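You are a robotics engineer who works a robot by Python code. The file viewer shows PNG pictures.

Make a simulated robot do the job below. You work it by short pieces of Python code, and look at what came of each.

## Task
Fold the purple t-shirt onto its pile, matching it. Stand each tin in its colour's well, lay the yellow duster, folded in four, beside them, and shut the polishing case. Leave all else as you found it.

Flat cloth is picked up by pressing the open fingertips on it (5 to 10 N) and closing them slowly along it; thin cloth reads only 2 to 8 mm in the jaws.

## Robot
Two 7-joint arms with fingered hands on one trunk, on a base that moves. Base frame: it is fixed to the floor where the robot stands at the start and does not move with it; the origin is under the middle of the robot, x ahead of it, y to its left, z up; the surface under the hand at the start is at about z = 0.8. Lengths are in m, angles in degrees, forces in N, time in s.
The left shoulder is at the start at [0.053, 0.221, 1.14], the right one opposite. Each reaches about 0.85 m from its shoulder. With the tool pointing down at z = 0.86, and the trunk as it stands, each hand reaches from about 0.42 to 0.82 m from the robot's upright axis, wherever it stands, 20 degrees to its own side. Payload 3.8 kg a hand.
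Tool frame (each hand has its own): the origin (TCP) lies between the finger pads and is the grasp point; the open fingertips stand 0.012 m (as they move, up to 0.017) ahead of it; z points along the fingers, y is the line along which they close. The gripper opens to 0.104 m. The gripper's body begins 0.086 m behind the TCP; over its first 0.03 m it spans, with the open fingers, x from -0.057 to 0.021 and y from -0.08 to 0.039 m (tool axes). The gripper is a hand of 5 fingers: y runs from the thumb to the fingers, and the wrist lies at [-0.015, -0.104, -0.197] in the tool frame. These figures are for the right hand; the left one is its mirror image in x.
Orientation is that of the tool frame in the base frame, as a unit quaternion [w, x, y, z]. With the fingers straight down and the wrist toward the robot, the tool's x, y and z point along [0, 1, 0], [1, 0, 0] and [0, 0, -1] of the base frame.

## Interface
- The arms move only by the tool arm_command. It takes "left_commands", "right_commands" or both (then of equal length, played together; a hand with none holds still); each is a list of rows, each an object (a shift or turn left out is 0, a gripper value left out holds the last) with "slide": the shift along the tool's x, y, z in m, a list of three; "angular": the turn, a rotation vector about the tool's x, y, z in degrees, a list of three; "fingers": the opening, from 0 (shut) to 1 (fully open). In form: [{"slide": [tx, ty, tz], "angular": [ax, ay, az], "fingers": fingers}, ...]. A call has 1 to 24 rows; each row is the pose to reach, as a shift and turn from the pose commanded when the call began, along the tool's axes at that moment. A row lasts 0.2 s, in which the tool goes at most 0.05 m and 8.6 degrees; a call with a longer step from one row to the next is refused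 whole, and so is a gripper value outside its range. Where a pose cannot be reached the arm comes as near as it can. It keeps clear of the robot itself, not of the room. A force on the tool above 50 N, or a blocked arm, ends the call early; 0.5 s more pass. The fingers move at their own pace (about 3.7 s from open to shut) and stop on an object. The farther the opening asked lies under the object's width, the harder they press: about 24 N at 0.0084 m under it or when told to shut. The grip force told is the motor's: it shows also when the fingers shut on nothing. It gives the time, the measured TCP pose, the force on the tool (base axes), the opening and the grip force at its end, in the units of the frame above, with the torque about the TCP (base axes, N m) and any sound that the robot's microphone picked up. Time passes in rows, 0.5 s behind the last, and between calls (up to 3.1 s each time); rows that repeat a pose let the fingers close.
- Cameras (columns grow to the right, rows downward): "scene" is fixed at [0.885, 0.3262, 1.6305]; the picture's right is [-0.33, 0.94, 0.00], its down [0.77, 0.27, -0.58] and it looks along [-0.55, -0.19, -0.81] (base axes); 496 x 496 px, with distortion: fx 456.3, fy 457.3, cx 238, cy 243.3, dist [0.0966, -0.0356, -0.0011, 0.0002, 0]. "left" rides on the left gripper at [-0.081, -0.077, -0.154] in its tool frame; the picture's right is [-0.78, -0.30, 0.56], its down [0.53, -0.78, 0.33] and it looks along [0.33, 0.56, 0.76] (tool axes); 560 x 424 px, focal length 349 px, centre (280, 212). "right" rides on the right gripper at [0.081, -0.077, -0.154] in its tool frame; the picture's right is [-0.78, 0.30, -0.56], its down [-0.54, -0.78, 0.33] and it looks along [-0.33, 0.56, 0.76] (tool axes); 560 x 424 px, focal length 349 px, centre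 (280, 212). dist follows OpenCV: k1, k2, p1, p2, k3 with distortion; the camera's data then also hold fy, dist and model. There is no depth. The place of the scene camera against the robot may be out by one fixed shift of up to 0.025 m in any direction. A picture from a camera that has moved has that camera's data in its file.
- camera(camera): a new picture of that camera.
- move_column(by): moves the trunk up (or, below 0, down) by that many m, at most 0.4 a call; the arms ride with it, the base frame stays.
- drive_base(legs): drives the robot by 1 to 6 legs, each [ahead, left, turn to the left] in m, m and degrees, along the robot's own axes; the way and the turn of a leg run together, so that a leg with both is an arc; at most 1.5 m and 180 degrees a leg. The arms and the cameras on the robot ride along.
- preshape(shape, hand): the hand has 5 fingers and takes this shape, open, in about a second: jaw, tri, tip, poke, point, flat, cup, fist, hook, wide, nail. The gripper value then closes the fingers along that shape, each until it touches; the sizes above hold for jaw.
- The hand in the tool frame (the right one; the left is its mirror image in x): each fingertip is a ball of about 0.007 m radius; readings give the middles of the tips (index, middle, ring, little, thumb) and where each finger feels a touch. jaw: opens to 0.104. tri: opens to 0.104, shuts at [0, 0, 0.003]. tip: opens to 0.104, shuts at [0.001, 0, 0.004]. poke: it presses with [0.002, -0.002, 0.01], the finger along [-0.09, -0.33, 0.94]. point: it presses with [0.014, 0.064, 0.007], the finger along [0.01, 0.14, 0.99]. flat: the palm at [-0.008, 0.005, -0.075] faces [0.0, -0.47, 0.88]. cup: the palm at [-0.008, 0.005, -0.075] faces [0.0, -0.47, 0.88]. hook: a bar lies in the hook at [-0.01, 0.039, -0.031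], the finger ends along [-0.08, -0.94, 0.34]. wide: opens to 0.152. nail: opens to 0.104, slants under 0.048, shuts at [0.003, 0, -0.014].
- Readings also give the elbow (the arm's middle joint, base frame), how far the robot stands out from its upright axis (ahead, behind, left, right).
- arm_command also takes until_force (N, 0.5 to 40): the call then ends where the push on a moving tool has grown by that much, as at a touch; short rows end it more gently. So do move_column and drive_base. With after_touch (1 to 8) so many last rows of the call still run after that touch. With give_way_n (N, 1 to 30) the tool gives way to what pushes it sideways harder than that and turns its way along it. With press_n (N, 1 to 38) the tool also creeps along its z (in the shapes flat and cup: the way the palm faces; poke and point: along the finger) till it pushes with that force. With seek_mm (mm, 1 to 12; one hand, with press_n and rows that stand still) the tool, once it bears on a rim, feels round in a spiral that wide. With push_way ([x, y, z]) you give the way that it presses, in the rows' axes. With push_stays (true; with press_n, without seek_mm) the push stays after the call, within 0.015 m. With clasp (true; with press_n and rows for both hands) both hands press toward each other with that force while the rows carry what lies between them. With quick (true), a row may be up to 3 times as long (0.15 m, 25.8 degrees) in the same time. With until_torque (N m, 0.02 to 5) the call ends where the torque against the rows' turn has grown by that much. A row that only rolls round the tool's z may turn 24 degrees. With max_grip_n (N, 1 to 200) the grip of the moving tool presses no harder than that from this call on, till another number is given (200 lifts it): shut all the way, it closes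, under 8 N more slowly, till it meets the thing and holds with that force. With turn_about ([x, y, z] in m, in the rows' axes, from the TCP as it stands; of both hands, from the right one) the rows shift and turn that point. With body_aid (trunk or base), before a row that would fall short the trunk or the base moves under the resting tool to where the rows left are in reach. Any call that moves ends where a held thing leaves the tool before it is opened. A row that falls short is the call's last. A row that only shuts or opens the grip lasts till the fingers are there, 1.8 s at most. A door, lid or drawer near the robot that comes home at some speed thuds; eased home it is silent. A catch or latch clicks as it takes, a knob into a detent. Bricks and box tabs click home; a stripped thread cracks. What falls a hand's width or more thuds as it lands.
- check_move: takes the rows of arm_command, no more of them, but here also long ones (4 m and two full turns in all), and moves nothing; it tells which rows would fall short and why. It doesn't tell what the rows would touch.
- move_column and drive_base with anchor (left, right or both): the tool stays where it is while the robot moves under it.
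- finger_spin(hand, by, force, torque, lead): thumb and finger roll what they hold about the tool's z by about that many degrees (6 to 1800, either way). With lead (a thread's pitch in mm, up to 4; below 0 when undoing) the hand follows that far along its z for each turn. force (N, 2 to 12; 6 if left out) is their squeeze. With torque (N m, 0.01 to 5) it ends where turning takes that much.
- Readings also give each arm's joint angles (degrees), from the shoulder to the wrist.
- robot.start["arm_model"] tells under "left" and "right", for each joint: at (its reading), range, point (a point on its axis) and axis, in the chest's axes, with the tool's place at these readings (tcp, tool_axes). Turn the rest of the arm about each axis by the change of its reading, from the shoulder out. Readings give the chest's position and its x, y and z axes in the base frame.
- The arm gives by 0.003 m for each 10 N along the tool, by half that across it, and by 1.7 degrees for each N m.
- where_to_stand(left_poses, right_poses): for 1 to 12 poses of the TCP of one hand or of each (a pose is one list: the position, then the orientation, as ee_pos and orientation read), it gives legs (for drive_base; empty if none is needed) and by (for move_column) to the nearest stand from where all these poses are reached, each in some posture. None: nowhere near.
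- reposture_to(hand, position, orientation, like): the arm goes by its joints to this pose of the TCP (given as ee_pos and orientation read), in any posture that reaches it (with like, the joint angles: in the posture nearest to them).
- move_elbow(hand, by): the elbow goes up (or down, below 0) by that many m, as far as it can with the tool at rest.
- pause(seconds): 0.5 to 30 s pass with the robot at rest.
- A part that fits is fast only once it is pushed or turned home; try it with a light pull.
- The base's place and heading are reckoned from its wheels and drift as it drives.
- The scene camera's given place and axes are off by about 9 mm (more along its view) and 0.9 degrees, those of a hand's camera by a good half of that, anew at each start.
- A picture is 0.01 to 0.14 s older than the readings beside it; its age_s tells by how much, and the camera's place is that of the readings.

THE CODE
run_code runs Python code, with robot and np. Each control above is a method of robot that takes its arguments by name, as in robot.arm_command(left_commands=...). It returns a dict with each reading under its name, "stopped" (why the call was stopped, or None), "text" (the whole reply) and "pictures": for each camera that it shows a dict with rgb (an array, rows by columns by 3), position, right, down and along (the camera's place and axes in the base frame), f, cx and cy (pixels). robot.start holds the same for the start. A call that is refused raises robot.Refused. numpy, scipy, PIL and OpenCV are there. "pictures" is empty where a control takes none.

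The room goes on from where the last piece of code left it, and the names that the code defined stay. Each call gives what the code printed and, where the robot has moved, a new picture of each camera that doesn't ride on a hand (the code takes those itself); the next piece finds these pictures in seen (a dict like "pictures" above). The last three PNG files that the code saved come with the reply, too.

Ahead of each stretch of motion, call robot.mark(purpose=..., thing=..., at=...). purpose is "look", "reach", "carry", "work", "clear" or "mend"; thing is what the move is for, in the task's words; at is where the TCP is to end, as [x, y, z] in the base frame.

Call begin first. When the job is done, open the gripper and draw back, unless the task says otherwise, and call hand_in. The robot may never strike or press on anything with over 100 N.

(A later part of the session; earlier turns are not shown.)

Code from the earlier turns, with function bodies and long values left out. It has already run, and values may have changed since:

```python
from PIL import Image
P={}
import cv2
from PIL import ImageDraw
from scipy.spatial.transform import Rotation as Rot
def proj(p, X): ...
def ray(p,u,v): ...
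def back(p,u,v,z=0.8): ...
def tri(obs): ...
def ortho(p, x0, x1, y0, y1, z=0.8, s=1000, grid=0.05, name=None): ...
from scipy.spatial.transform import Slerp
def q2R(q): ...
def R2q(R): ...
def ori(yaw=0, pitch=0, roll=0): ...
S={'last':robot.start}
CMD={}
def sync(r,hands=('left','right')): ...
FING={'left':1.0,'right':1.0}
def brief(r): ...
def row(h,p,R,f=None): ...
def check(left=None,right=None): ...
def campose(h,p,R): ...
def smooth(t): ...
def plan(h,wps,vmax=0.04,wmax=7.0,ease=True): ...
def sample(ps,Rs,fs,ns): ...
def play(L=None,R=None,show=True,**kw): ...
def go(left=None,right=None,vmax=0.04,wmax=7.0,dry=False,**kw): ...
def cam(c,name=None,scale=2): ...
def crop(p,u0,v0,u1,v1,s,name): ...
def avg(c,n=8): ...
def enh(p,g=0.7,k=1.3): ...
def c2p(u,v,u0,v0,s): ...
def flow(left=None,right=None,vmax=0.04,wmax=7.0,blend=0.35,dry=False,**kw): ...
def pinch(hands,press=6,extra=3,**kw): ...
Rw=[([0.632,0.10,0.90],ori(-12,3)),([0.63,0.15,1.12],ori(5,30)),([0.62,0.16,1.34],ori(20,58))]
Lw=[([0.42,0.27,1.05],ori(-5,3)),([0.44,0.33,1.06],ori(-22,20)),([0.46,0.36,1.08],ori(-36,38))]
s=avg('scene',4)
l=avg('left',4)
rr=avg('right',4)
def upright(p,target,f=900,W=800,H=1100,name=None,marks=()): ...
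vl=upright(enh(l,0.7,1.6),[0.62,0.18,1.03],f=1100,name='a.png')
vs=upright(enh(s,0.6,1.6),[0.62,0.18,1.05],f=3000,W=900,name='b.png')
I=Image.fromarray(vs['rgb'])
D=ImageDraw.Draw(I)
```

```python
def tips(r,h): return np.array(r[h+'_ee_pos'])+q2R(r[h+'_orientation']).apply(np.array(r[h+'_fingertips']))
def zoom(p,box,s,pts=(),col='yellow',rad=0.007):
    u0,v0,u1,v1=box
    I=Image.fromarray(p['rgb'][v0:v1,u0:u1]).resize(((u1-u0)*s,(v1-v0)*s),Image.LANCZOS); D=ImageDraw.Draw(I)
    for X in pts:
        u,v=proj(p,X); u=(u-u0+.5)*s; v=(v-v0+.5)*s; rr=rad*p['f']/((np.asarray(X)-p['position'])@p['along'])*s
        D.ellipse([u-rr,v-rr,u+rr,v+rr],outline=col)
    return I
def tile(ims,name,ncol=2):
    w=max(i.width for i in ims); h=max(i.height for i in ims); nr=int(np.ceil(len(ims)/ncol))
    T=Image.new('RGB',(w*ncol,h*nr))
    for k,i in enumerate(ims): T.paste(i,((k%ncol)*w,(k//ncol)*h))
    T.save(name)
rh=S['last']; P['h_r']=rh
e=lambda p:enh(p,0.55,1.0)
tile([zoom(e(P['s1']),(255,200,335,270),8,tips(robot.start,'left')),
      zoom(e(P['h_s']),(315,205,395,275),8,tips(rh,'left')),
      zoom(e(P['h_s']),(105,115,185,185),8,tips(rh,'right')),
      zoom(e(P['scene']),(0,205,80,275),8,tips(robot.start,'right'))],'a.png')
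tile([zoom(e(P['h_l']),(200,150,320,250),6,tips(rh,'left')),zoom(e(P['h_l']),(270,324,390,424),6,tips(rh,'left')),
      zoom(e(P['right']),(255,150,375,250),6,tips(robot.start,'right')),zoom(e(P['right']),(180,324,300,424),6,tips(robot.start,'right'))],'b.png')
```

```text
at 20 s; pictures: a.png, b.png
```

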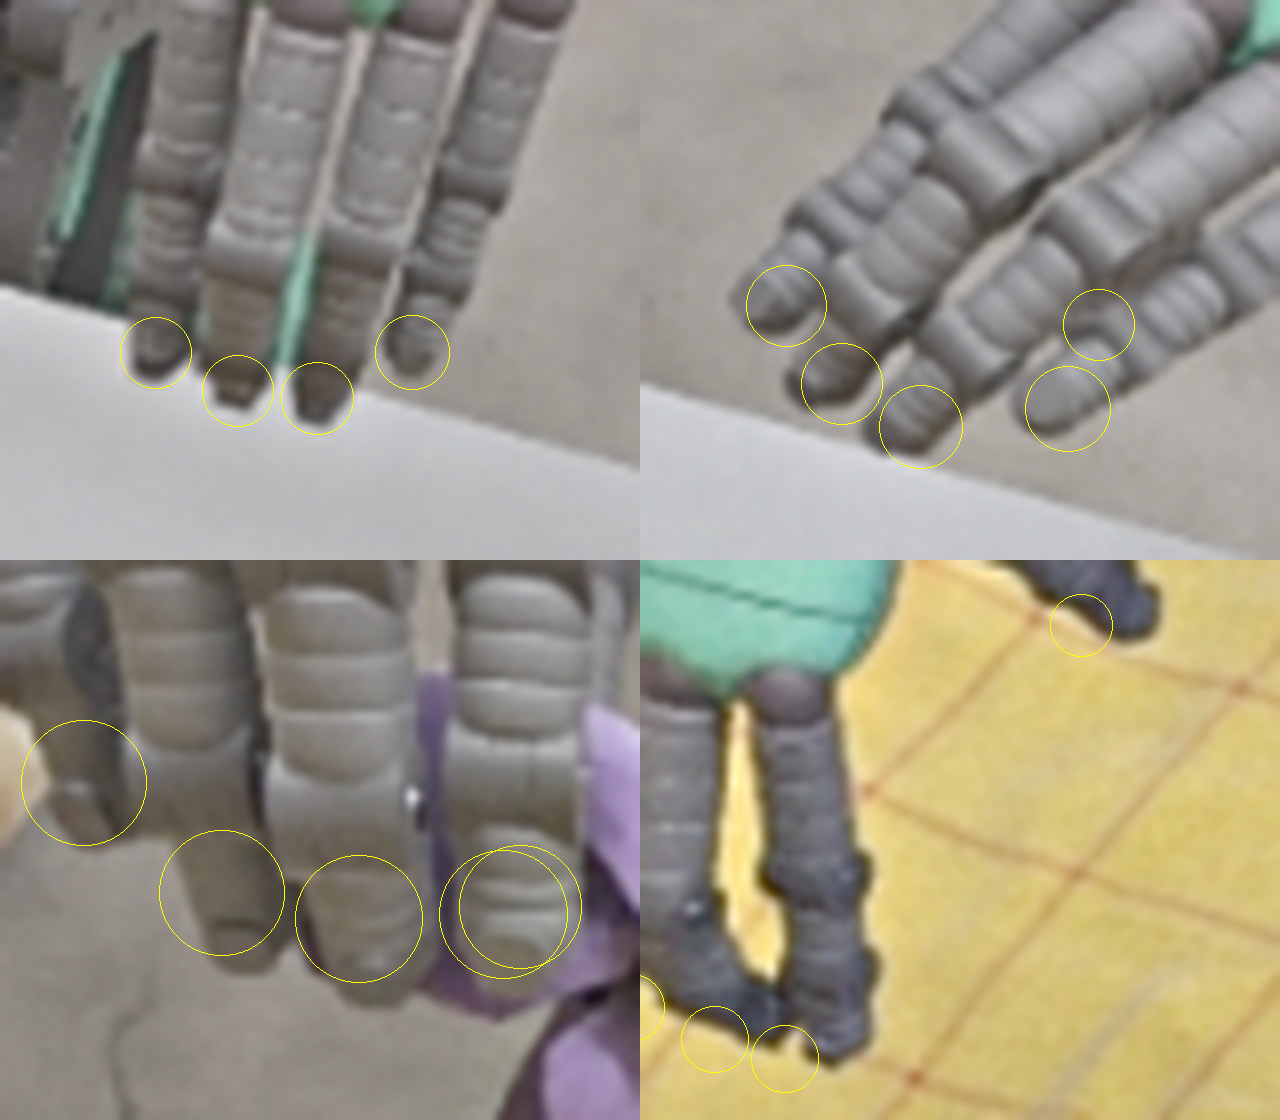

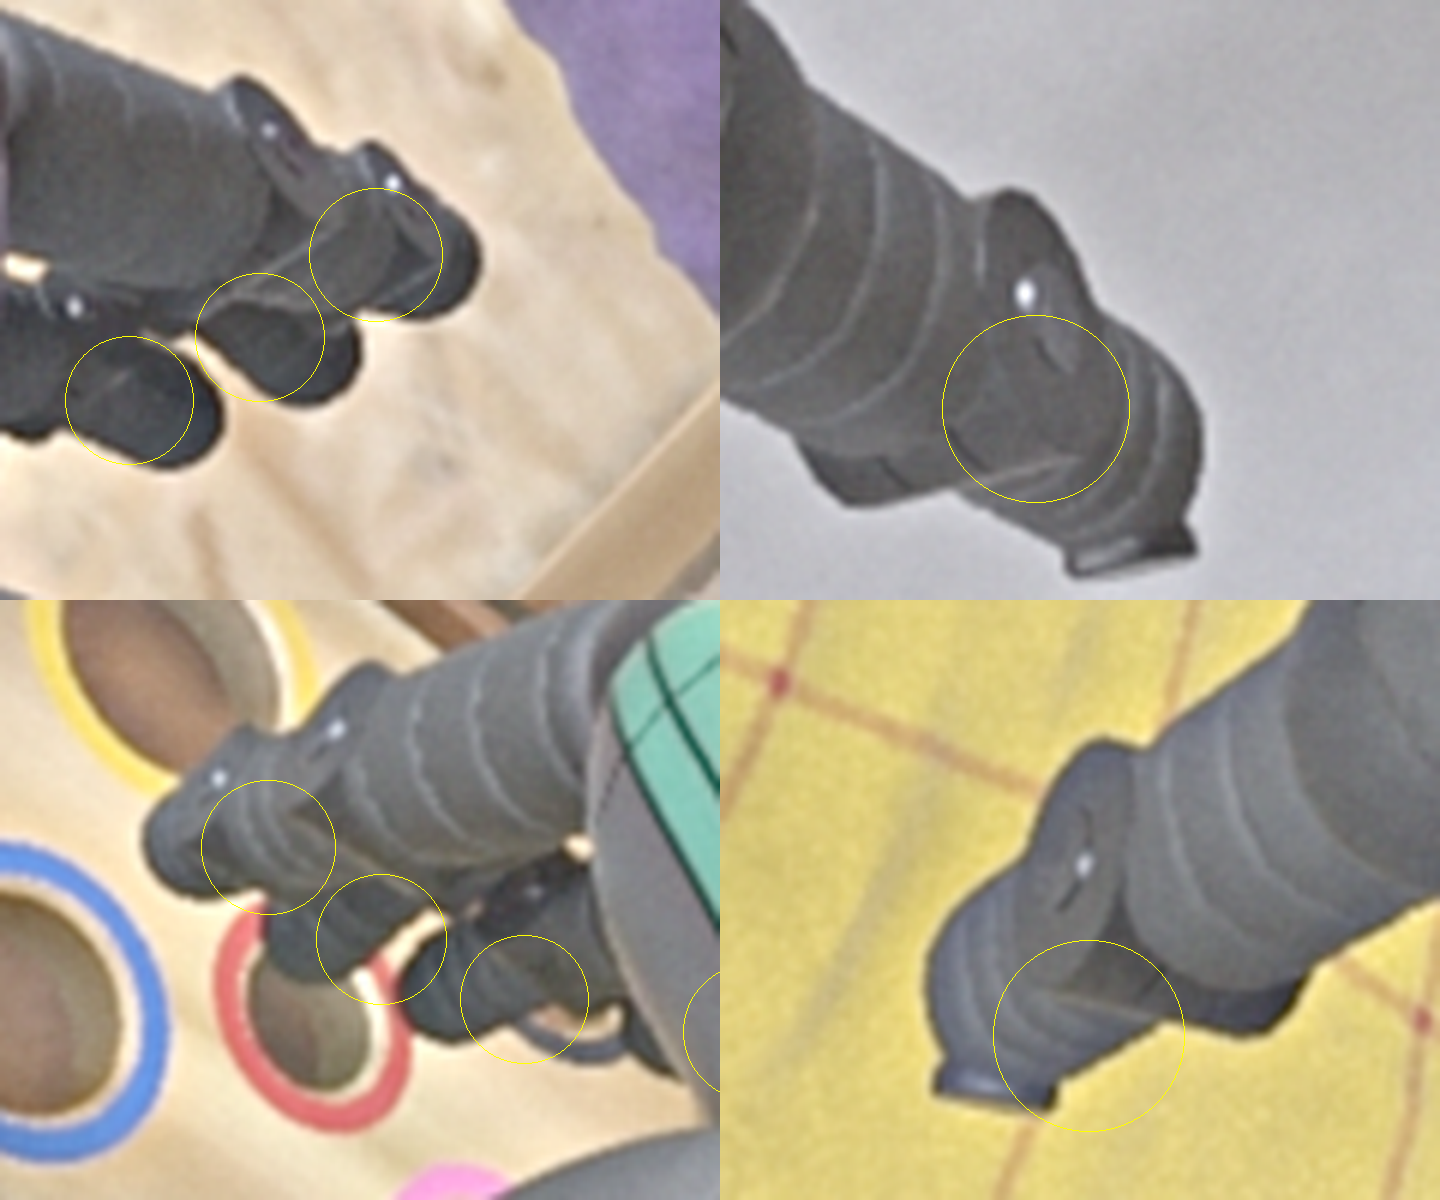

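```python
def oriyz(y,z):
    z=np.asarray(z,float); z/=np.linalg.norm(z); y=np.asarray(y,float); y=y-z*(y@z); y/=np.linalg.norm(y)
    return Rot.from_matrix(np.stack([np.cross(y,z),y,z],1))
def shake(h,tilt):
    h,t=np.radians([h,tilt]); return oriyz([-np.sin(h),np.cos(h),0],[np.cos(h)*np.cos(t),np.sin(h)*np.cos(t),-np.sin(t)])
Rg=shake(-70,25); G=np.array([0.607,0.222,0.96]); pre=G-0.075*Rg.apply([0,0,1])
print(pre,np.degrees((CMD['left'][1].inv()*Rg).magnitude()))
check(left=[(pre,Rg),(G,Rg)])
c=campose('left',pre,Rg); print(c['position'],proj(c,[[0.607,0.21,0.905],[0.605,0.245,1.0],[0.61,0.245,1.04]]))
```

```text
[0.58375184 0.28587381 0.99169637] 76.33208011942895
every row is in reach
left fingertips at the last pose, as now bent (base frame): [[0.663, 0.237, 0.965], [0.662, 0.243, 0.949], [0.659, 0.253, 0.937], [0.648, 0.274, 0.93], [0.552, 0.2, 0.96]]
[0.47491766 0.35832719 1.13035263] [[312.41886923 333.02145271]
 [345.94384859 258.78074632]
 [387.96016256 211.44282096]]
at 21 s; pictures: scene
```

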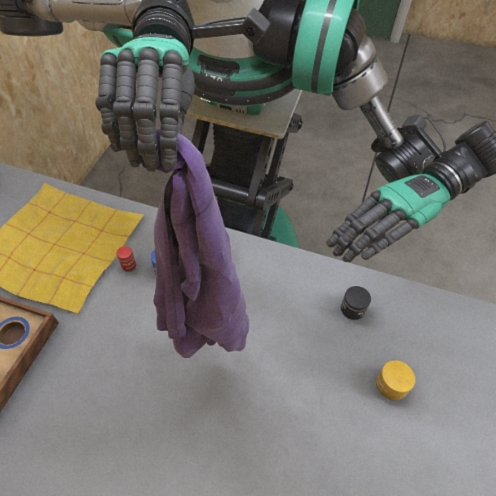

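```python
robot.mark(purpose='reach',thing='purple t-shirt (other sleeve)',at=G.tolist())
r=flow(left=[(pre+np.array([0,0.008,0]),Rg,0.85)])
l2=avg('left',4); s2=avg('scene',4); P['h_l2'],P['h_s2']=l2,s2
Image.fromarray(enh(l2)['rgb']).resize((1120,848),Image.LANCZOS).save('a.png')
crop(enh(s2),130,220,330,400,5,'b.png')
```

```text
t 23.7 stopped None
  left [0.5843, 0.2938, 0.9922] y [ 0.94  0.34 -0.  ] z [ 0.31 -0.85 -0.42] F [-0.2, 0.2, 0.5] w 0.0888 g 0.0 J [22.2, 29.9, 16.6, 103.1, 69.4, -64.6, 38.7]
  right [0.621, 0.1616, 1.336] y [0.5  0.18 0.85] z [ 0.8   0.28 -0.53] F [0.1, 0.0, -0.7] w 0.0057 g 23.8 J [122.0, 7.2, -81.6, 79.9, 25.3, -57.4, 75.7]
  left joints allow a turn about the tool's z of [120.0, -150.0]
at 24 s; pictures: scene, a.png, b.png
```

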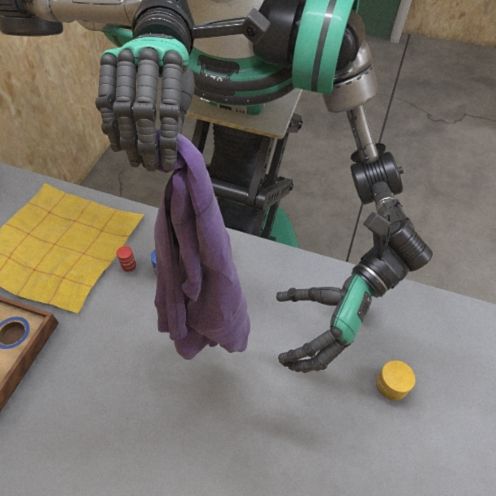

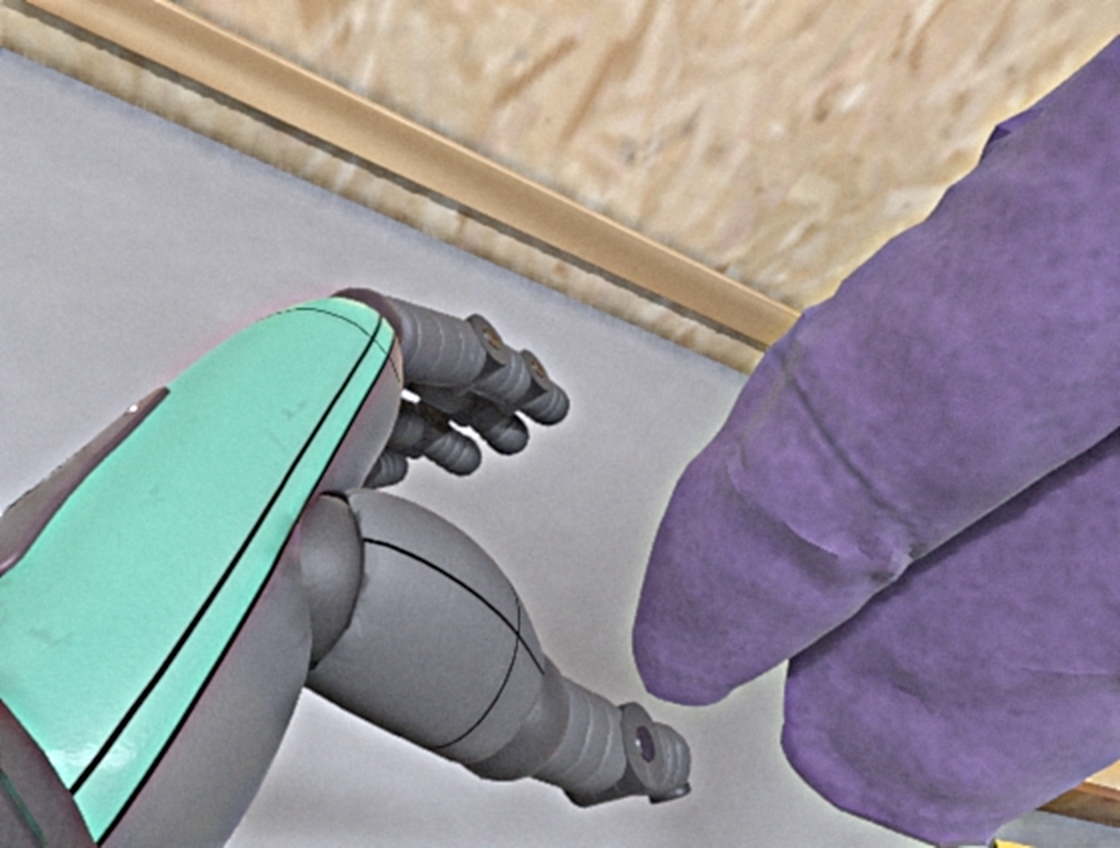

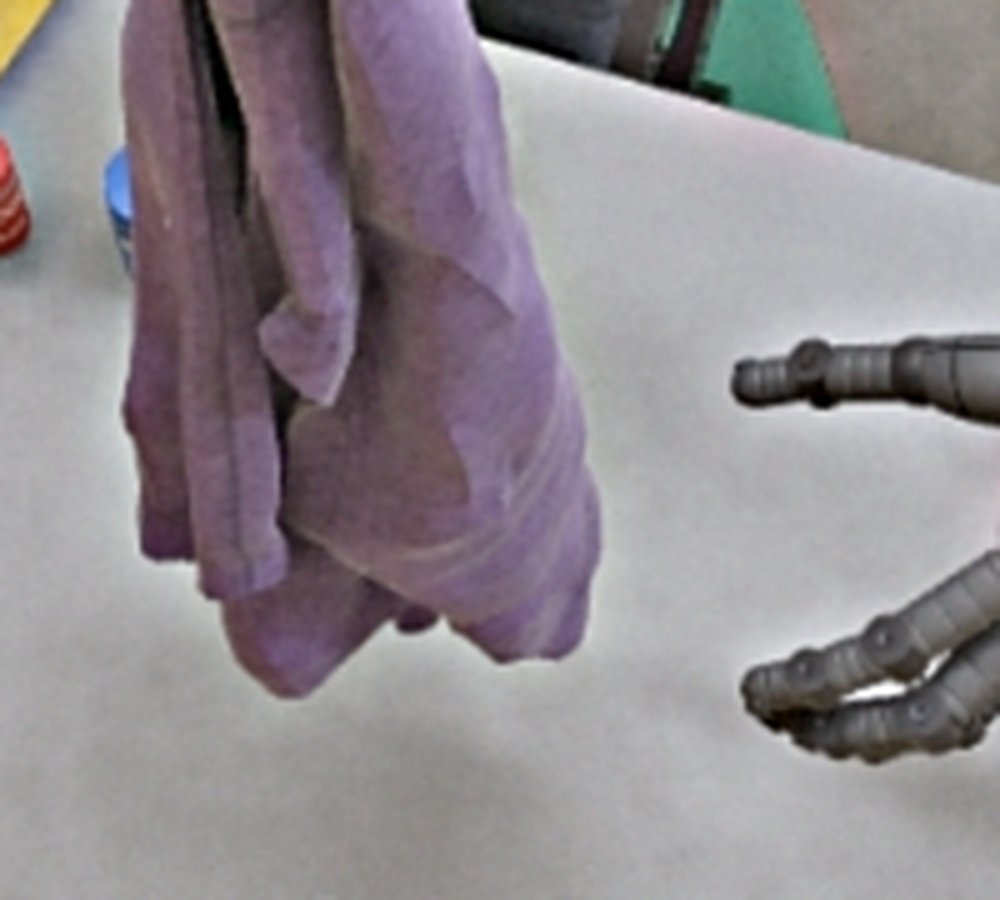

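```python
vl2=upright(enh(l2,0.7,1.6),[0.61,0.21,0.99],f=700,W=800,H=800,name='a.png',marks=[G])
h=lambda u,v:(u/2-.25,v/2-.25)
for nm,a,b in [('seam out',(648,400),(788,370)),('seam in',(755,360),(905,540)),('wrinkle',(720,400),(835,552)),('tip',(833,533),(670,700)),('wr2',(680,435),(735,490))]:
    X,e_=tri([(P['h_l'],*h(*a)),(l2,*h(*b))]); print(nm,np.round(X,3),e_)
for a,b in [((670,700),(500,660)),((670,700),(560,658)),((640,600),(560,658)),((690,465),(600,530))]:
    X,e_=tri([(l2,*h(*a)),(s2,*c2p(*b,130,220,5))]); print(a,b,np.round(X,3),e_)
```

```text
seam out [0.664 0.223 1.024] [array([-0.5, -2.2]), array([-3.6,  1.7])]
seam in [0.613 0.179 1.014] [array([-0.6, -2.3]), array([-4. ,  1.6])]
wrinkle [0.589 0.224 1.022] [array([-0.2, -1.4]), array([-2.7,  0.8])]
tip [0.587 0.216 0.921] [array([ 0.5, -4.6]), array([-6.8,  0.8])]
wr2 [0.609 0.246 1.014] [array([-0. ,  0.5]), array([ 1. , -0.2])]
(670, 700) (500, 660) [0.603 0.205 0.901] [array([-11.3,  -7. ]), array([-3.5, -5.2])]
(670, 700) (560, 658) [0.598 0.221 0.915] [array([-18.2, -11.8]), array([-5.4, -8.2])]
(640, 600) (560, 658) [0.616 0.235 0.94 ] [array([-3.2, -1.7]), array([-1.1, -1.3])]
(690, 465) (600, 530) [0.61  0.253 1.014] [array([14.2,  6.1]), array([4.2, 4.6])]
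at 24 s; pictures: a.png
```

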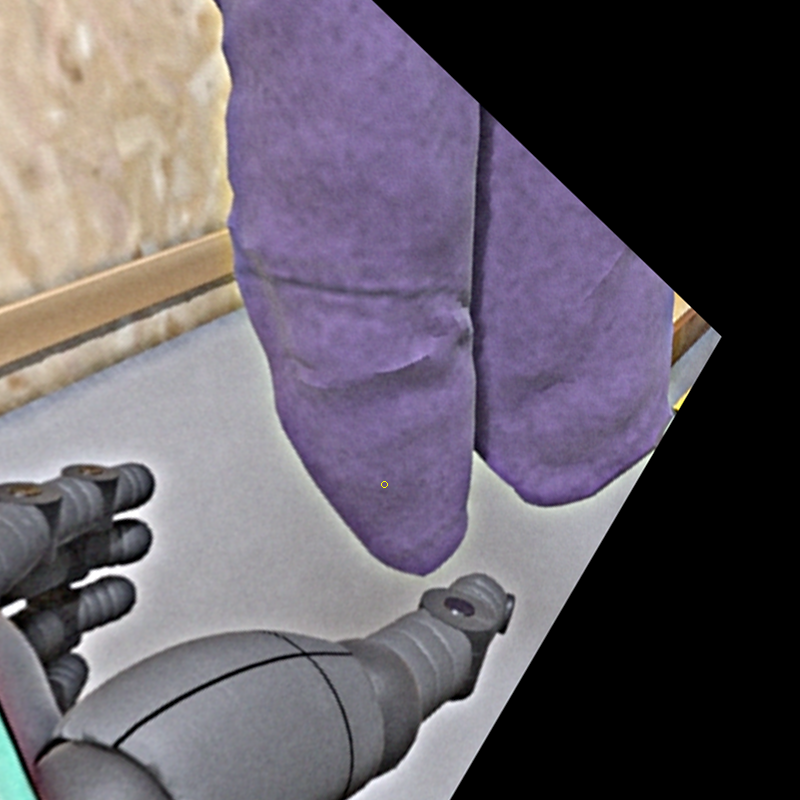

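```python
G2=np.array([0.611,0.213,0.958])
D=flow(left=[(G2,Rg,0.85)],vmax=0.025,dry=True)['left']
D+=[(G2,Rg,0.0)]*17
r=play(L=D)
l3=cam('left','a.png'); s3=cam('scene'); crop(enh(s3),130,220,330,400,5,'b.png')
```

```text
t 32.1 stopped None
  left [0.6111, 0.2126, 0.9587] y [0.94 0.34 0.  ] z [ 0.31 -0.85 -0.42] F [-0.1, 0.5, 0.4] w 0.0 g 24.0 J [23.7, 23.1, 5.8, 103.3, 58.0, -57.4, 43.0]
  right [0.6211, 0.1615, 1.336] y [0.5  0.18 0.84] z [ 0.8   0.29 -0.53] F [0.1, 0.1, -0.8] w 0.0057 g 23.8 J [122.0, 7.2, -81.6, 79.9, 25.3, -57.4, 75.7]
  left_mean force [-0.16, 0.62, 0.42]
  right_mean force [0.13, 0.01, -0.8]
  left joints allow a turn about the tool's z of [130.0, -160.0]
at 32 s; pictures: scene, a.png, b.png
```

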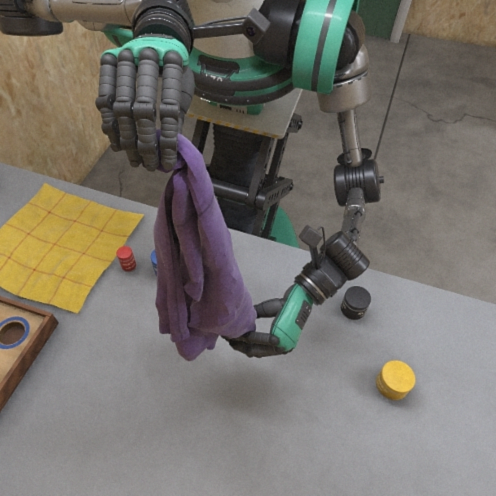

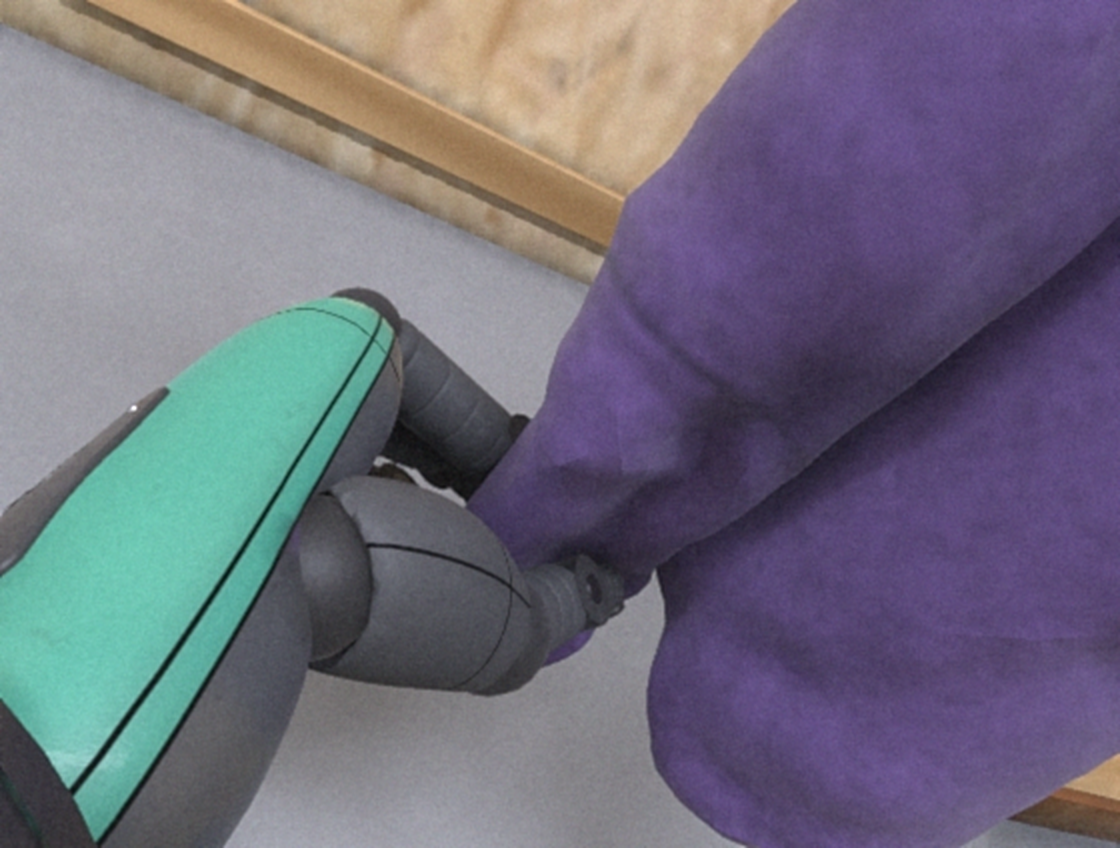

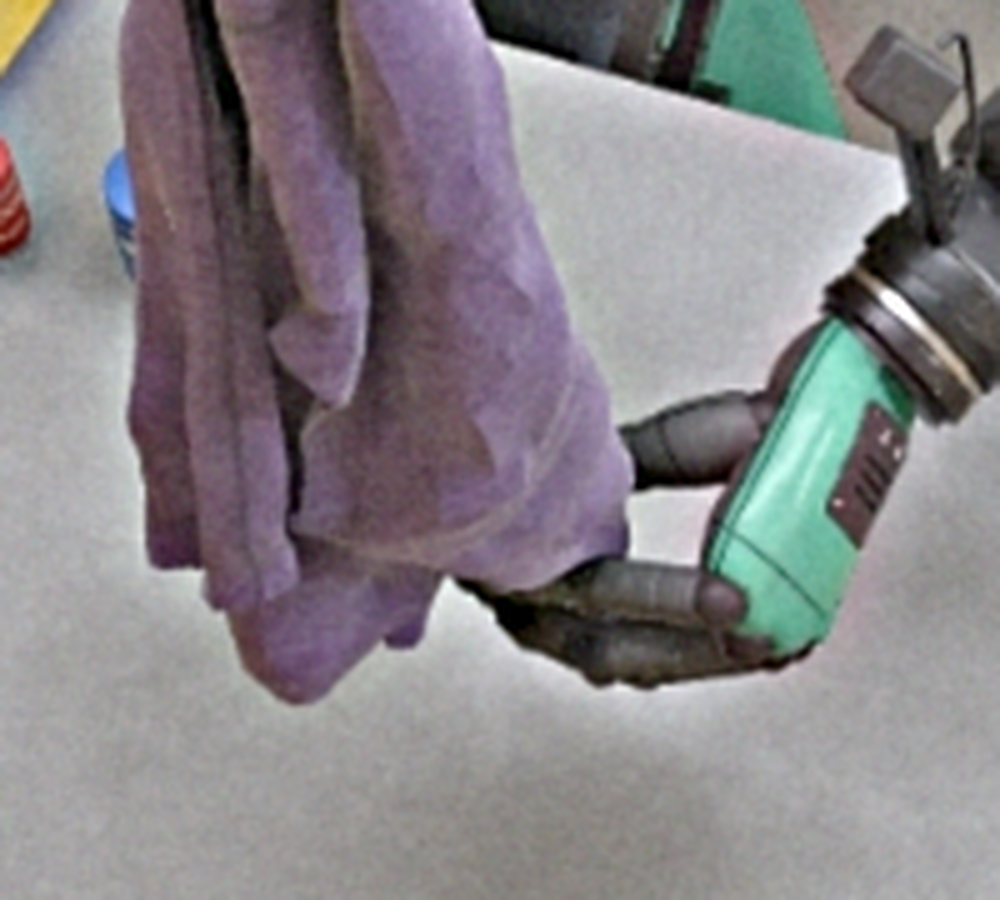

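```python
pl,Rl=CMD['left']; pr,Rr=CMD['right']
Rl1,Rr1=ori(-10,45),ori(10,45)
sl=Slerp([0,1],Rot.concatenate([Rl,Rl1])); sr=Slerp([0,1],Rot.concatenate([Rr,Rr1]))
c0=(pl+pr)/2; c1=np.array([0.62,0.18,1.28]); d0=pr-pl; a0=np.arctan2(d0[2],-d0[1])
Lw=[];Rw=[]
for t in (0.2,0.4,0.6,0.8,1.0):
    a=a0*(1-t); dist=0.381-0.03*np.sin(np.pi*t); d=np.array([d0[0]*(1-t),-np.cos(a)*dist,np.sin(a)*dist]); c=c0*(1-t)+c1*t
    Lw.append((c-d/2,sl(t),0)); Rw.append((c+d/2,sr(t),0))
print(np.round([w[0] for w in Lw],3),np.round([w[0] for w in Rw],3))
rc=check(left=Lw,right=Rw)
if rc['text'].startswith('every row'):
    robot.mark(purpose='work',thing='purple t-shirt (spread it between the hands)',at=Lw[-1][0].tolist())
    r=flow(left=Lw,right=Rw,vmax=0.028)
    s3=avg('scene',4); crop(enh(s3),20,100,400,420,3,'a.png'); l3=cam('left','b.png'); r3=cam('right','c.png')
```

```text
[[0.613 0.26  1.01 ]
 [0.615 0.299 1.068]
 [0.616 0.331 1.132]
 [0.618 0.356 1.202]
 [0.62  0.37  1.28 ]] [[ 0.62   0.11   1.341]
 [ 0.62   0.069  1.335]
 [ 0.62   0.035  1.323]
 [ 0.62   0.007  1.305]
 [ 0.62  -0.011  1.28 ]]
every row is in reach
left fingertips at the last pose, as now bent (base frame): [[0.623, 0.363, 1.279], [0.626, 0.378, 1.278], [0.625, 0.397, 1.281], [0.62, 0.414, 1.29], [0.616, 0.371, 1.273]]
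right fingertips at the last pose, as now bent (base frame): [[0.634, -0.001, 1.285], [0.635, -0.017, 1.283], [0.629, -0.035, 1.282], [0.624, -0.052, 1.291], [0.619, -0.006, 1.277]]
t 35.8 stopped None
  left [0.6204, 0.3709, 1.2804] y [ 0.7  -0.12  0.71] z [ 0.7  -0.13 -0.71] F [-0.5, -0.2, -0.3] w 0.0 g 24.4 J [68.8, 49.9, -5.0, 95.6, 57.3, -67.3, 2.8]
  right [0.6206, -0.0086, 1.2773] y [0.7  0.13 0.71] z [ 0.7   0.12 -0.71] F [0.0, 0.3, -0.5] w 0.0057 g 23.9 J [121.2, 32.1, -82.0, 100.2, 39.5, -66.3, 68.8]
  left joints allow a turn about the tool's z of [100.0, -170.0]
  right joints allow a turn about the tool's z of [130.0, -140.0]
at 37 s; pictures: scene, a.png, b.png, c.png
```

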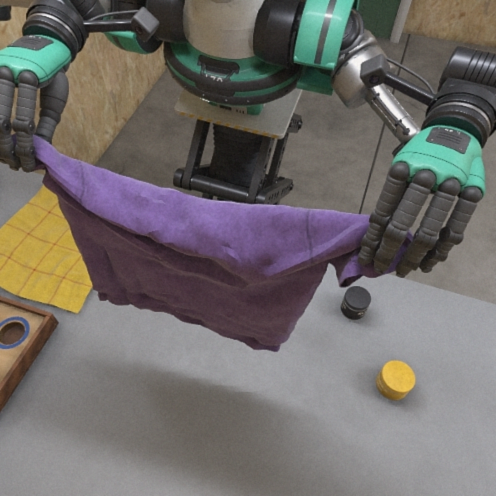

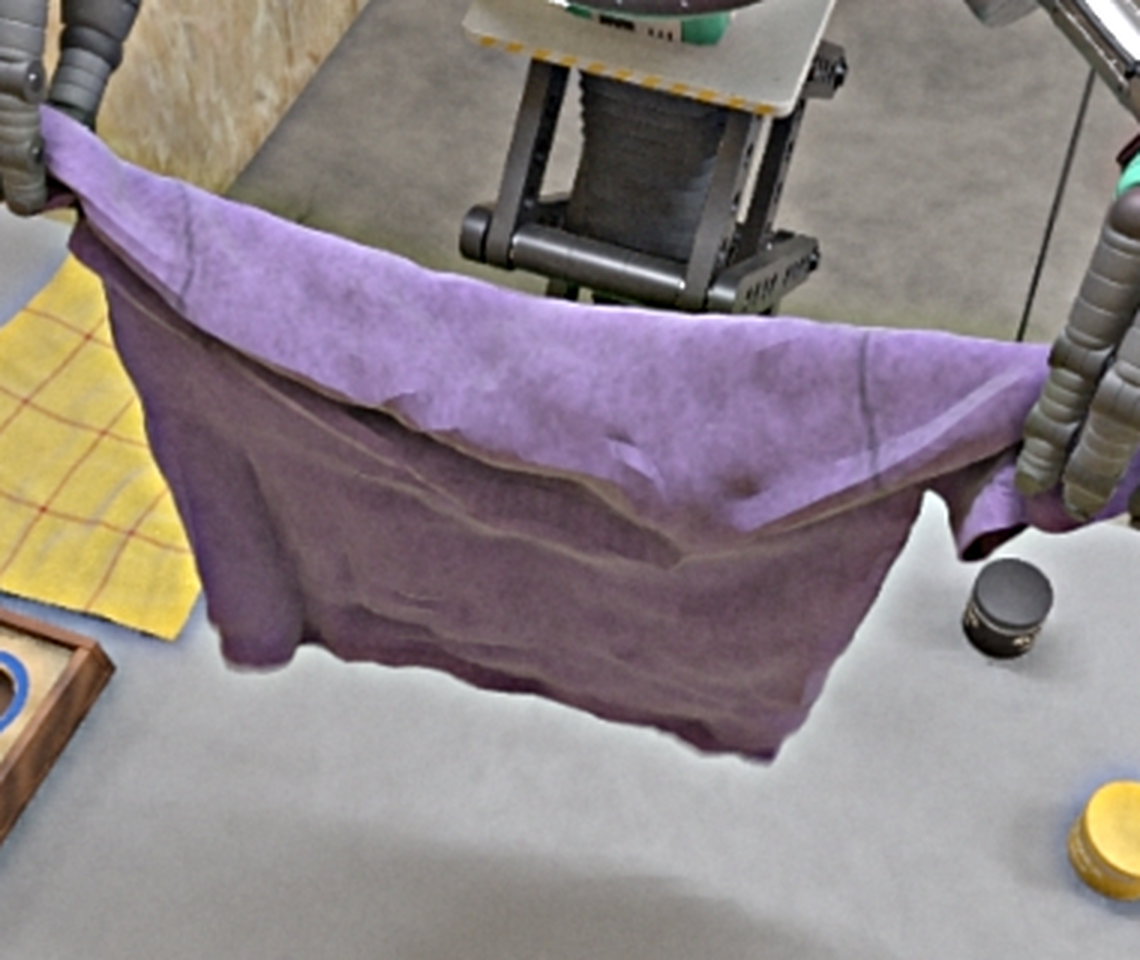

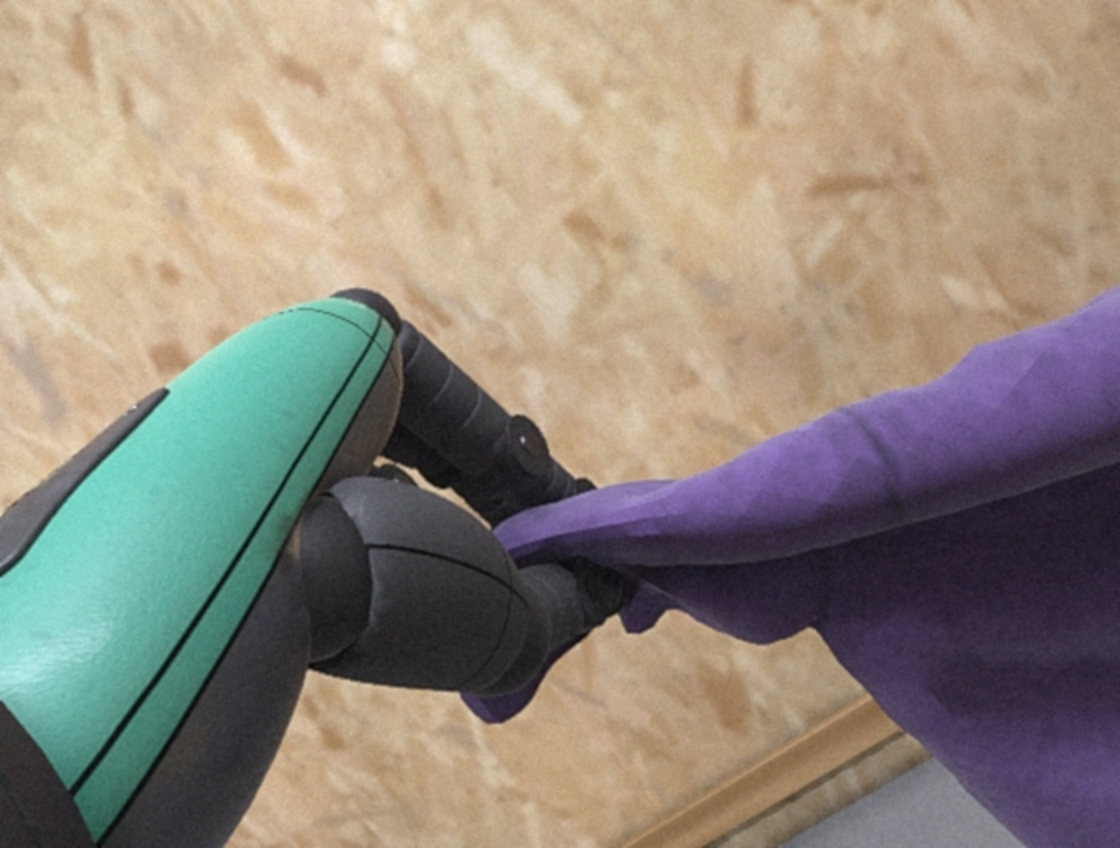

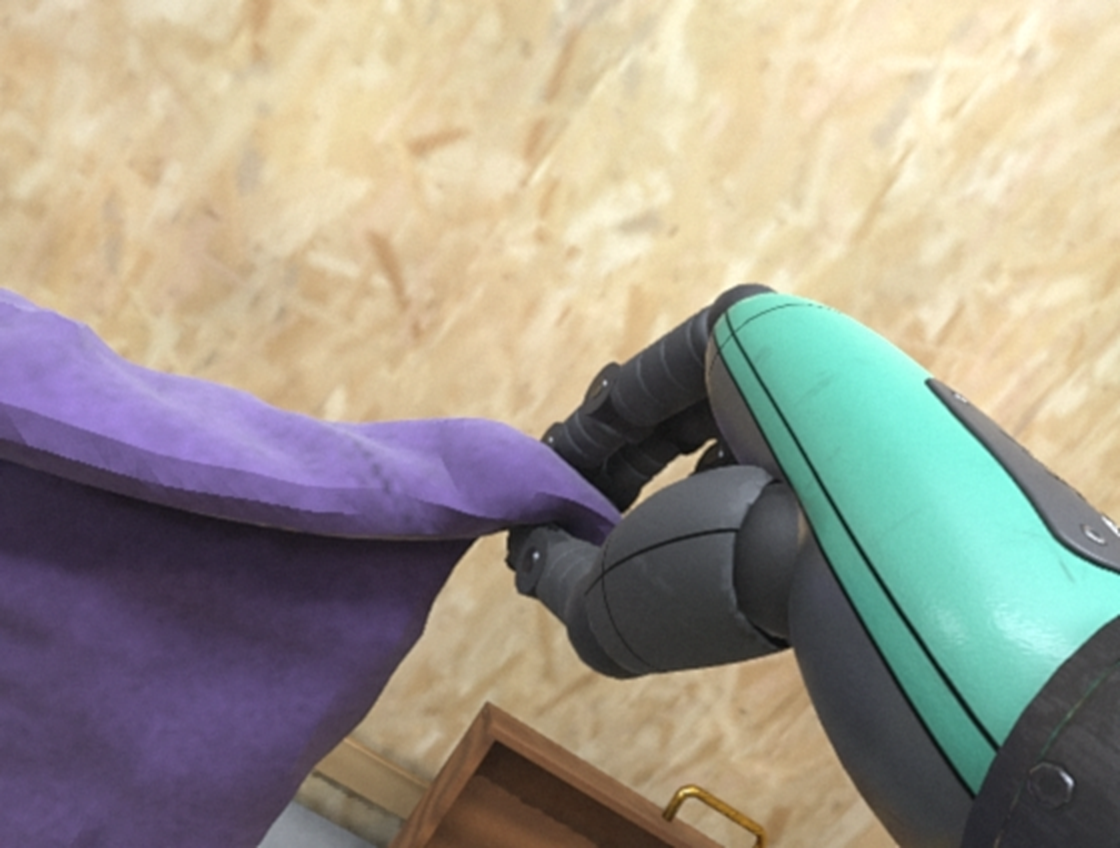

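```python
print(CMD['left'][0],CMD['right'][0],FING)
s3=avg('scene',8); l3=avg('left',6); r3=avg('right',6); P['sp_s'],P['sp_l'],P['sp_r']=s3,l3,r3
def vplane(p,x,y0,y1,z0,z1,s=1500,flip=False):
    ys=y1-(np.arange(int((y1-y0)*s))+.5)/s; zs=z1-(np.arange(int((z1-z0)*s))+.5)/s
    ZZ,YY=np.meshgrid(zs,ys,indexing='ij')
    uv=proj(p,np.stack([np.full_like(ZZ,x),YY,ZZ],-1)).astype(np.float32)
    I=Image.fromarray(cv2.remap(p['rgb'],uv[...,0],uv[...,1],cv2.INTER_CUBIC)); D=ImageDraw.Draw(I,'RGBA')
    for z in np.arange(np.ceil(z0/.05)*.05,z1,.05): r=(z1-z)*s; D.line([(0,r),(I.width,r)],fill=(255,255,255,60)); D.text((2,r),f'{z:.2f}',fill=(0,255,255,255))
    for y in np.arange(np.ceil(y0/.05)*.05,y1,.05): c=(y1-y)*s; D.line([(c,0),(c,I.height)],fill=(255,255,255,60)); D.text((c,2),f'{y:.2f}',fill=(0,255,255,255))
    return I
vplane(enh(s3,0.5,1.3),0.62,-0.1,0.46,0.8,1.36,1700).save('a.png')
tile([vplane(enh(l3,0.5),0.62,-0.1,0.46,0.8,1.36,1100),vplane(enh(r3,0.5),0.62,-0.1,0.46,0.8,1.36,1100)],'b.png')
crop(enh(s3,0.5,1.5),60,160,340,360,4,'c.png')
```

```text
[0.62   0.3705 1.28  ] [ 0.62   -0.0105  1.28  ] {'left': 0, 'right': 0}
at 41 s; pictures: a.png, b.png, c.png
```

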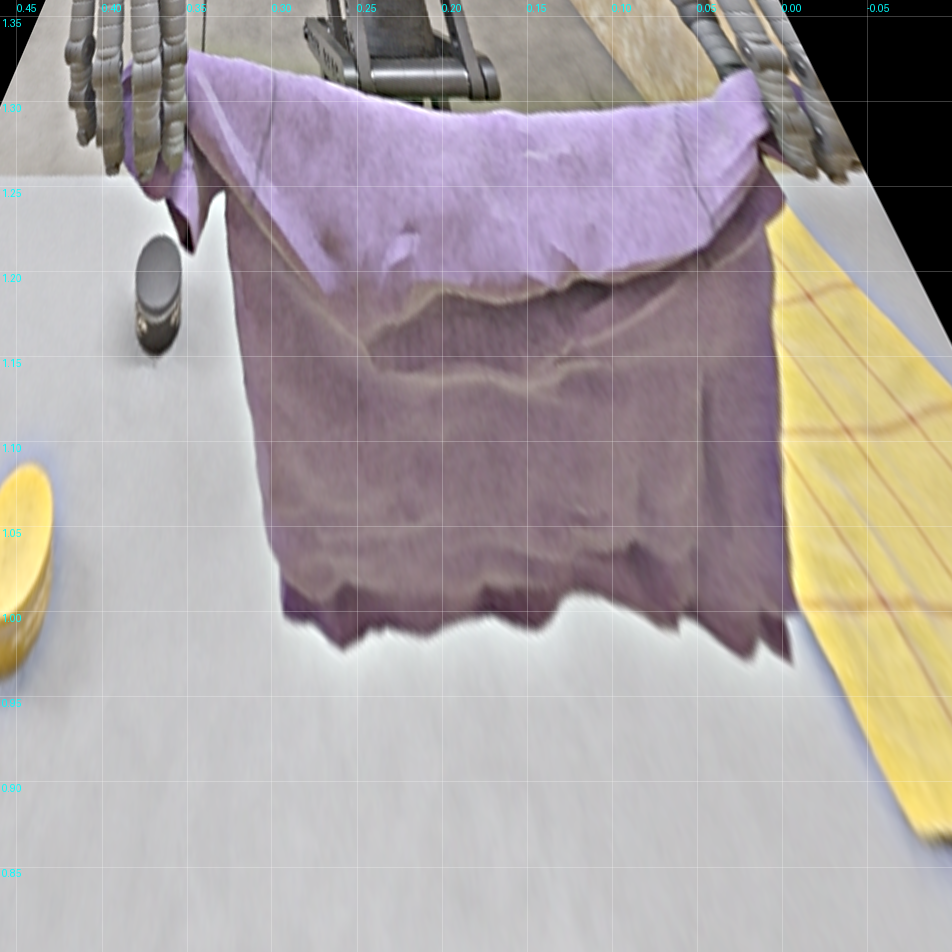

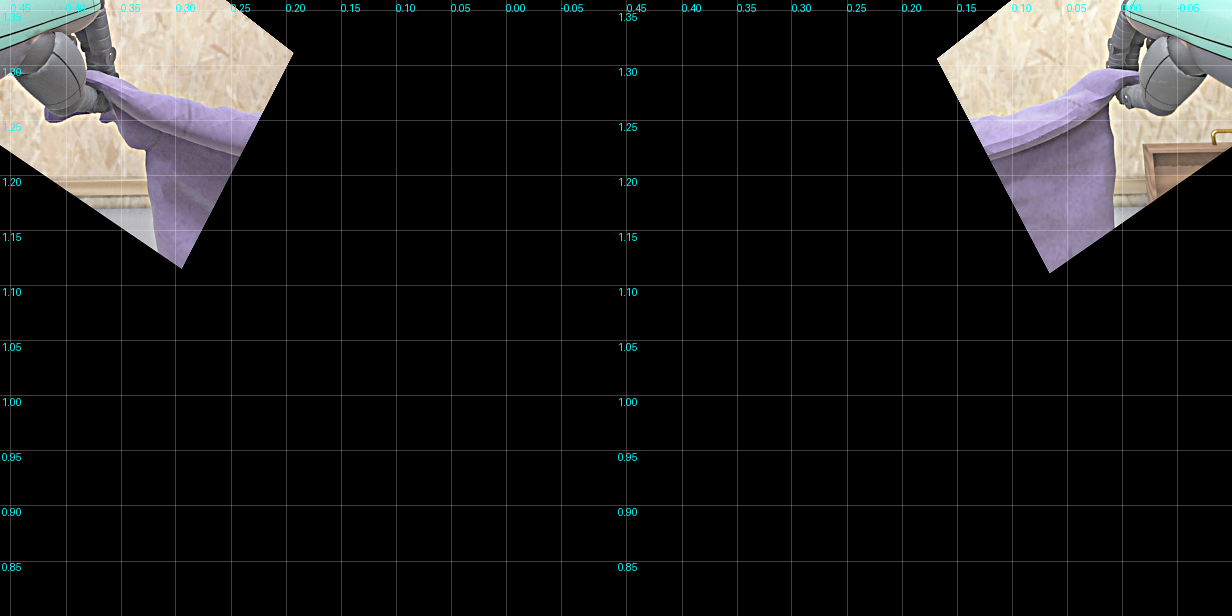

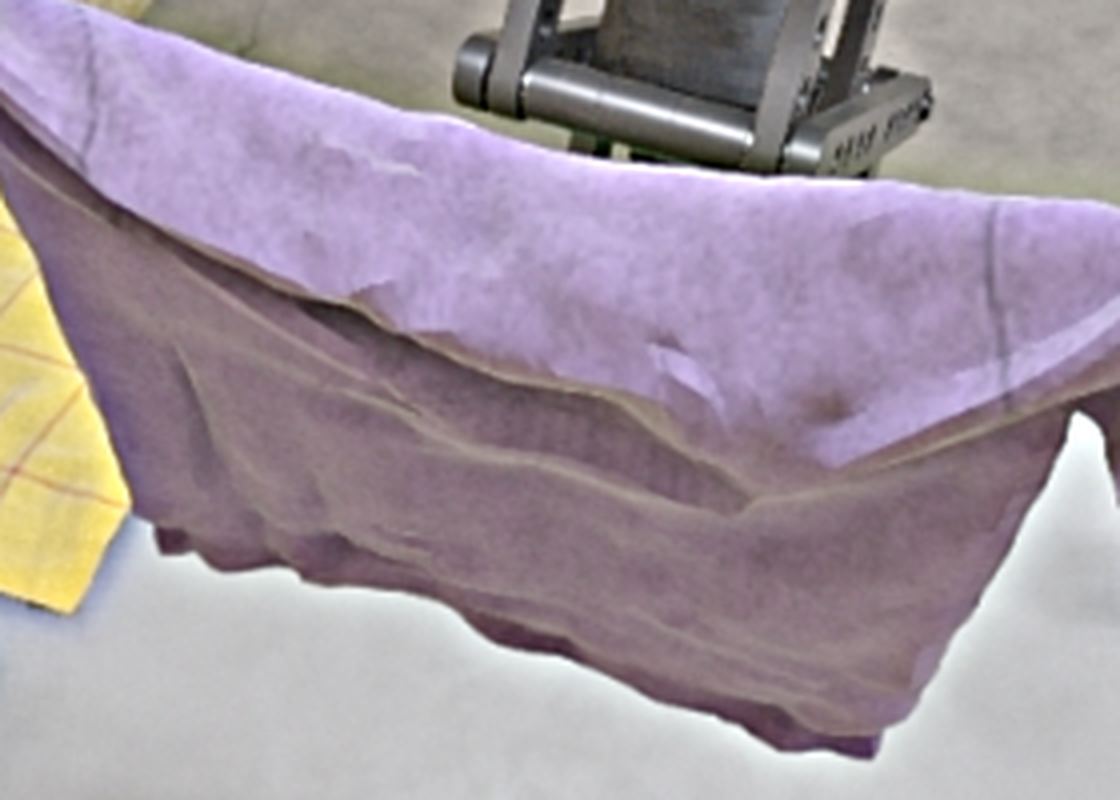

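```python
sc=P['s1']
for nm,a,b in [('platform',(175,110),(283,137)),('knee',(176,178),(266,200)),('chest ring',(165,50),(297,82))]:
    for z in np.arange(0.3,1.15,0.01):
        A=back(sc,*a,z);B=back(sc,*b,z)
        if A[1]+B[1]>0: print(nm,round(z,2),A.round(3),B.round(3)); break
print('base front',[back(P['h_s'],285,222,z).round(2) for z in (0.15,0.3)])
ortho(sc,0.3,0.62,0.33,0.6,z=0.8,s=2500,grid=0.02,name='a.png')
ortho(sc,0.28,0.52,-0.14,0.16,z=0.8,s=3000,grid=0.02,name='b.png')
def pose7(p,R): return [float(x) for x in p]+R2q(R)
print(robot.where_to_stand(left_poses=[pose7([0.79,0.41,0.83],ori(-10,20)),pose7([0.5,0.41,1.15],ori(-10,35)),pose7([0.80,0.45,0.815],ori(-70,0))],right_poses=[pose7([0.79,0.03,0.83],ori(10,20)),pose7([0.5,0.03,1.15],ori(10,35)),pose7([0.46,0.35,0.815],ori(80,0))])['text'])
```

```text
platform 0.88 [ 0.048 -0.138  0.88 ] [0.052 0.145 0.88 ]
knee 0.71 [ 0.118 -0.126  0.71 ] [0.111 0.131 0.71 ]
chest ring 1.02 [ 0.022 -0.157  1.02 ] [0.033 0.159 1.02 ]
base front [array([-0.27,  0.12,  0.15]), array([-0.16,  0.14,  0.3 ])]
legs: [[0.075, 0.225, 0.0]]
by: -0.2
at 44 s; pictures: scene, a.png, b.png
```

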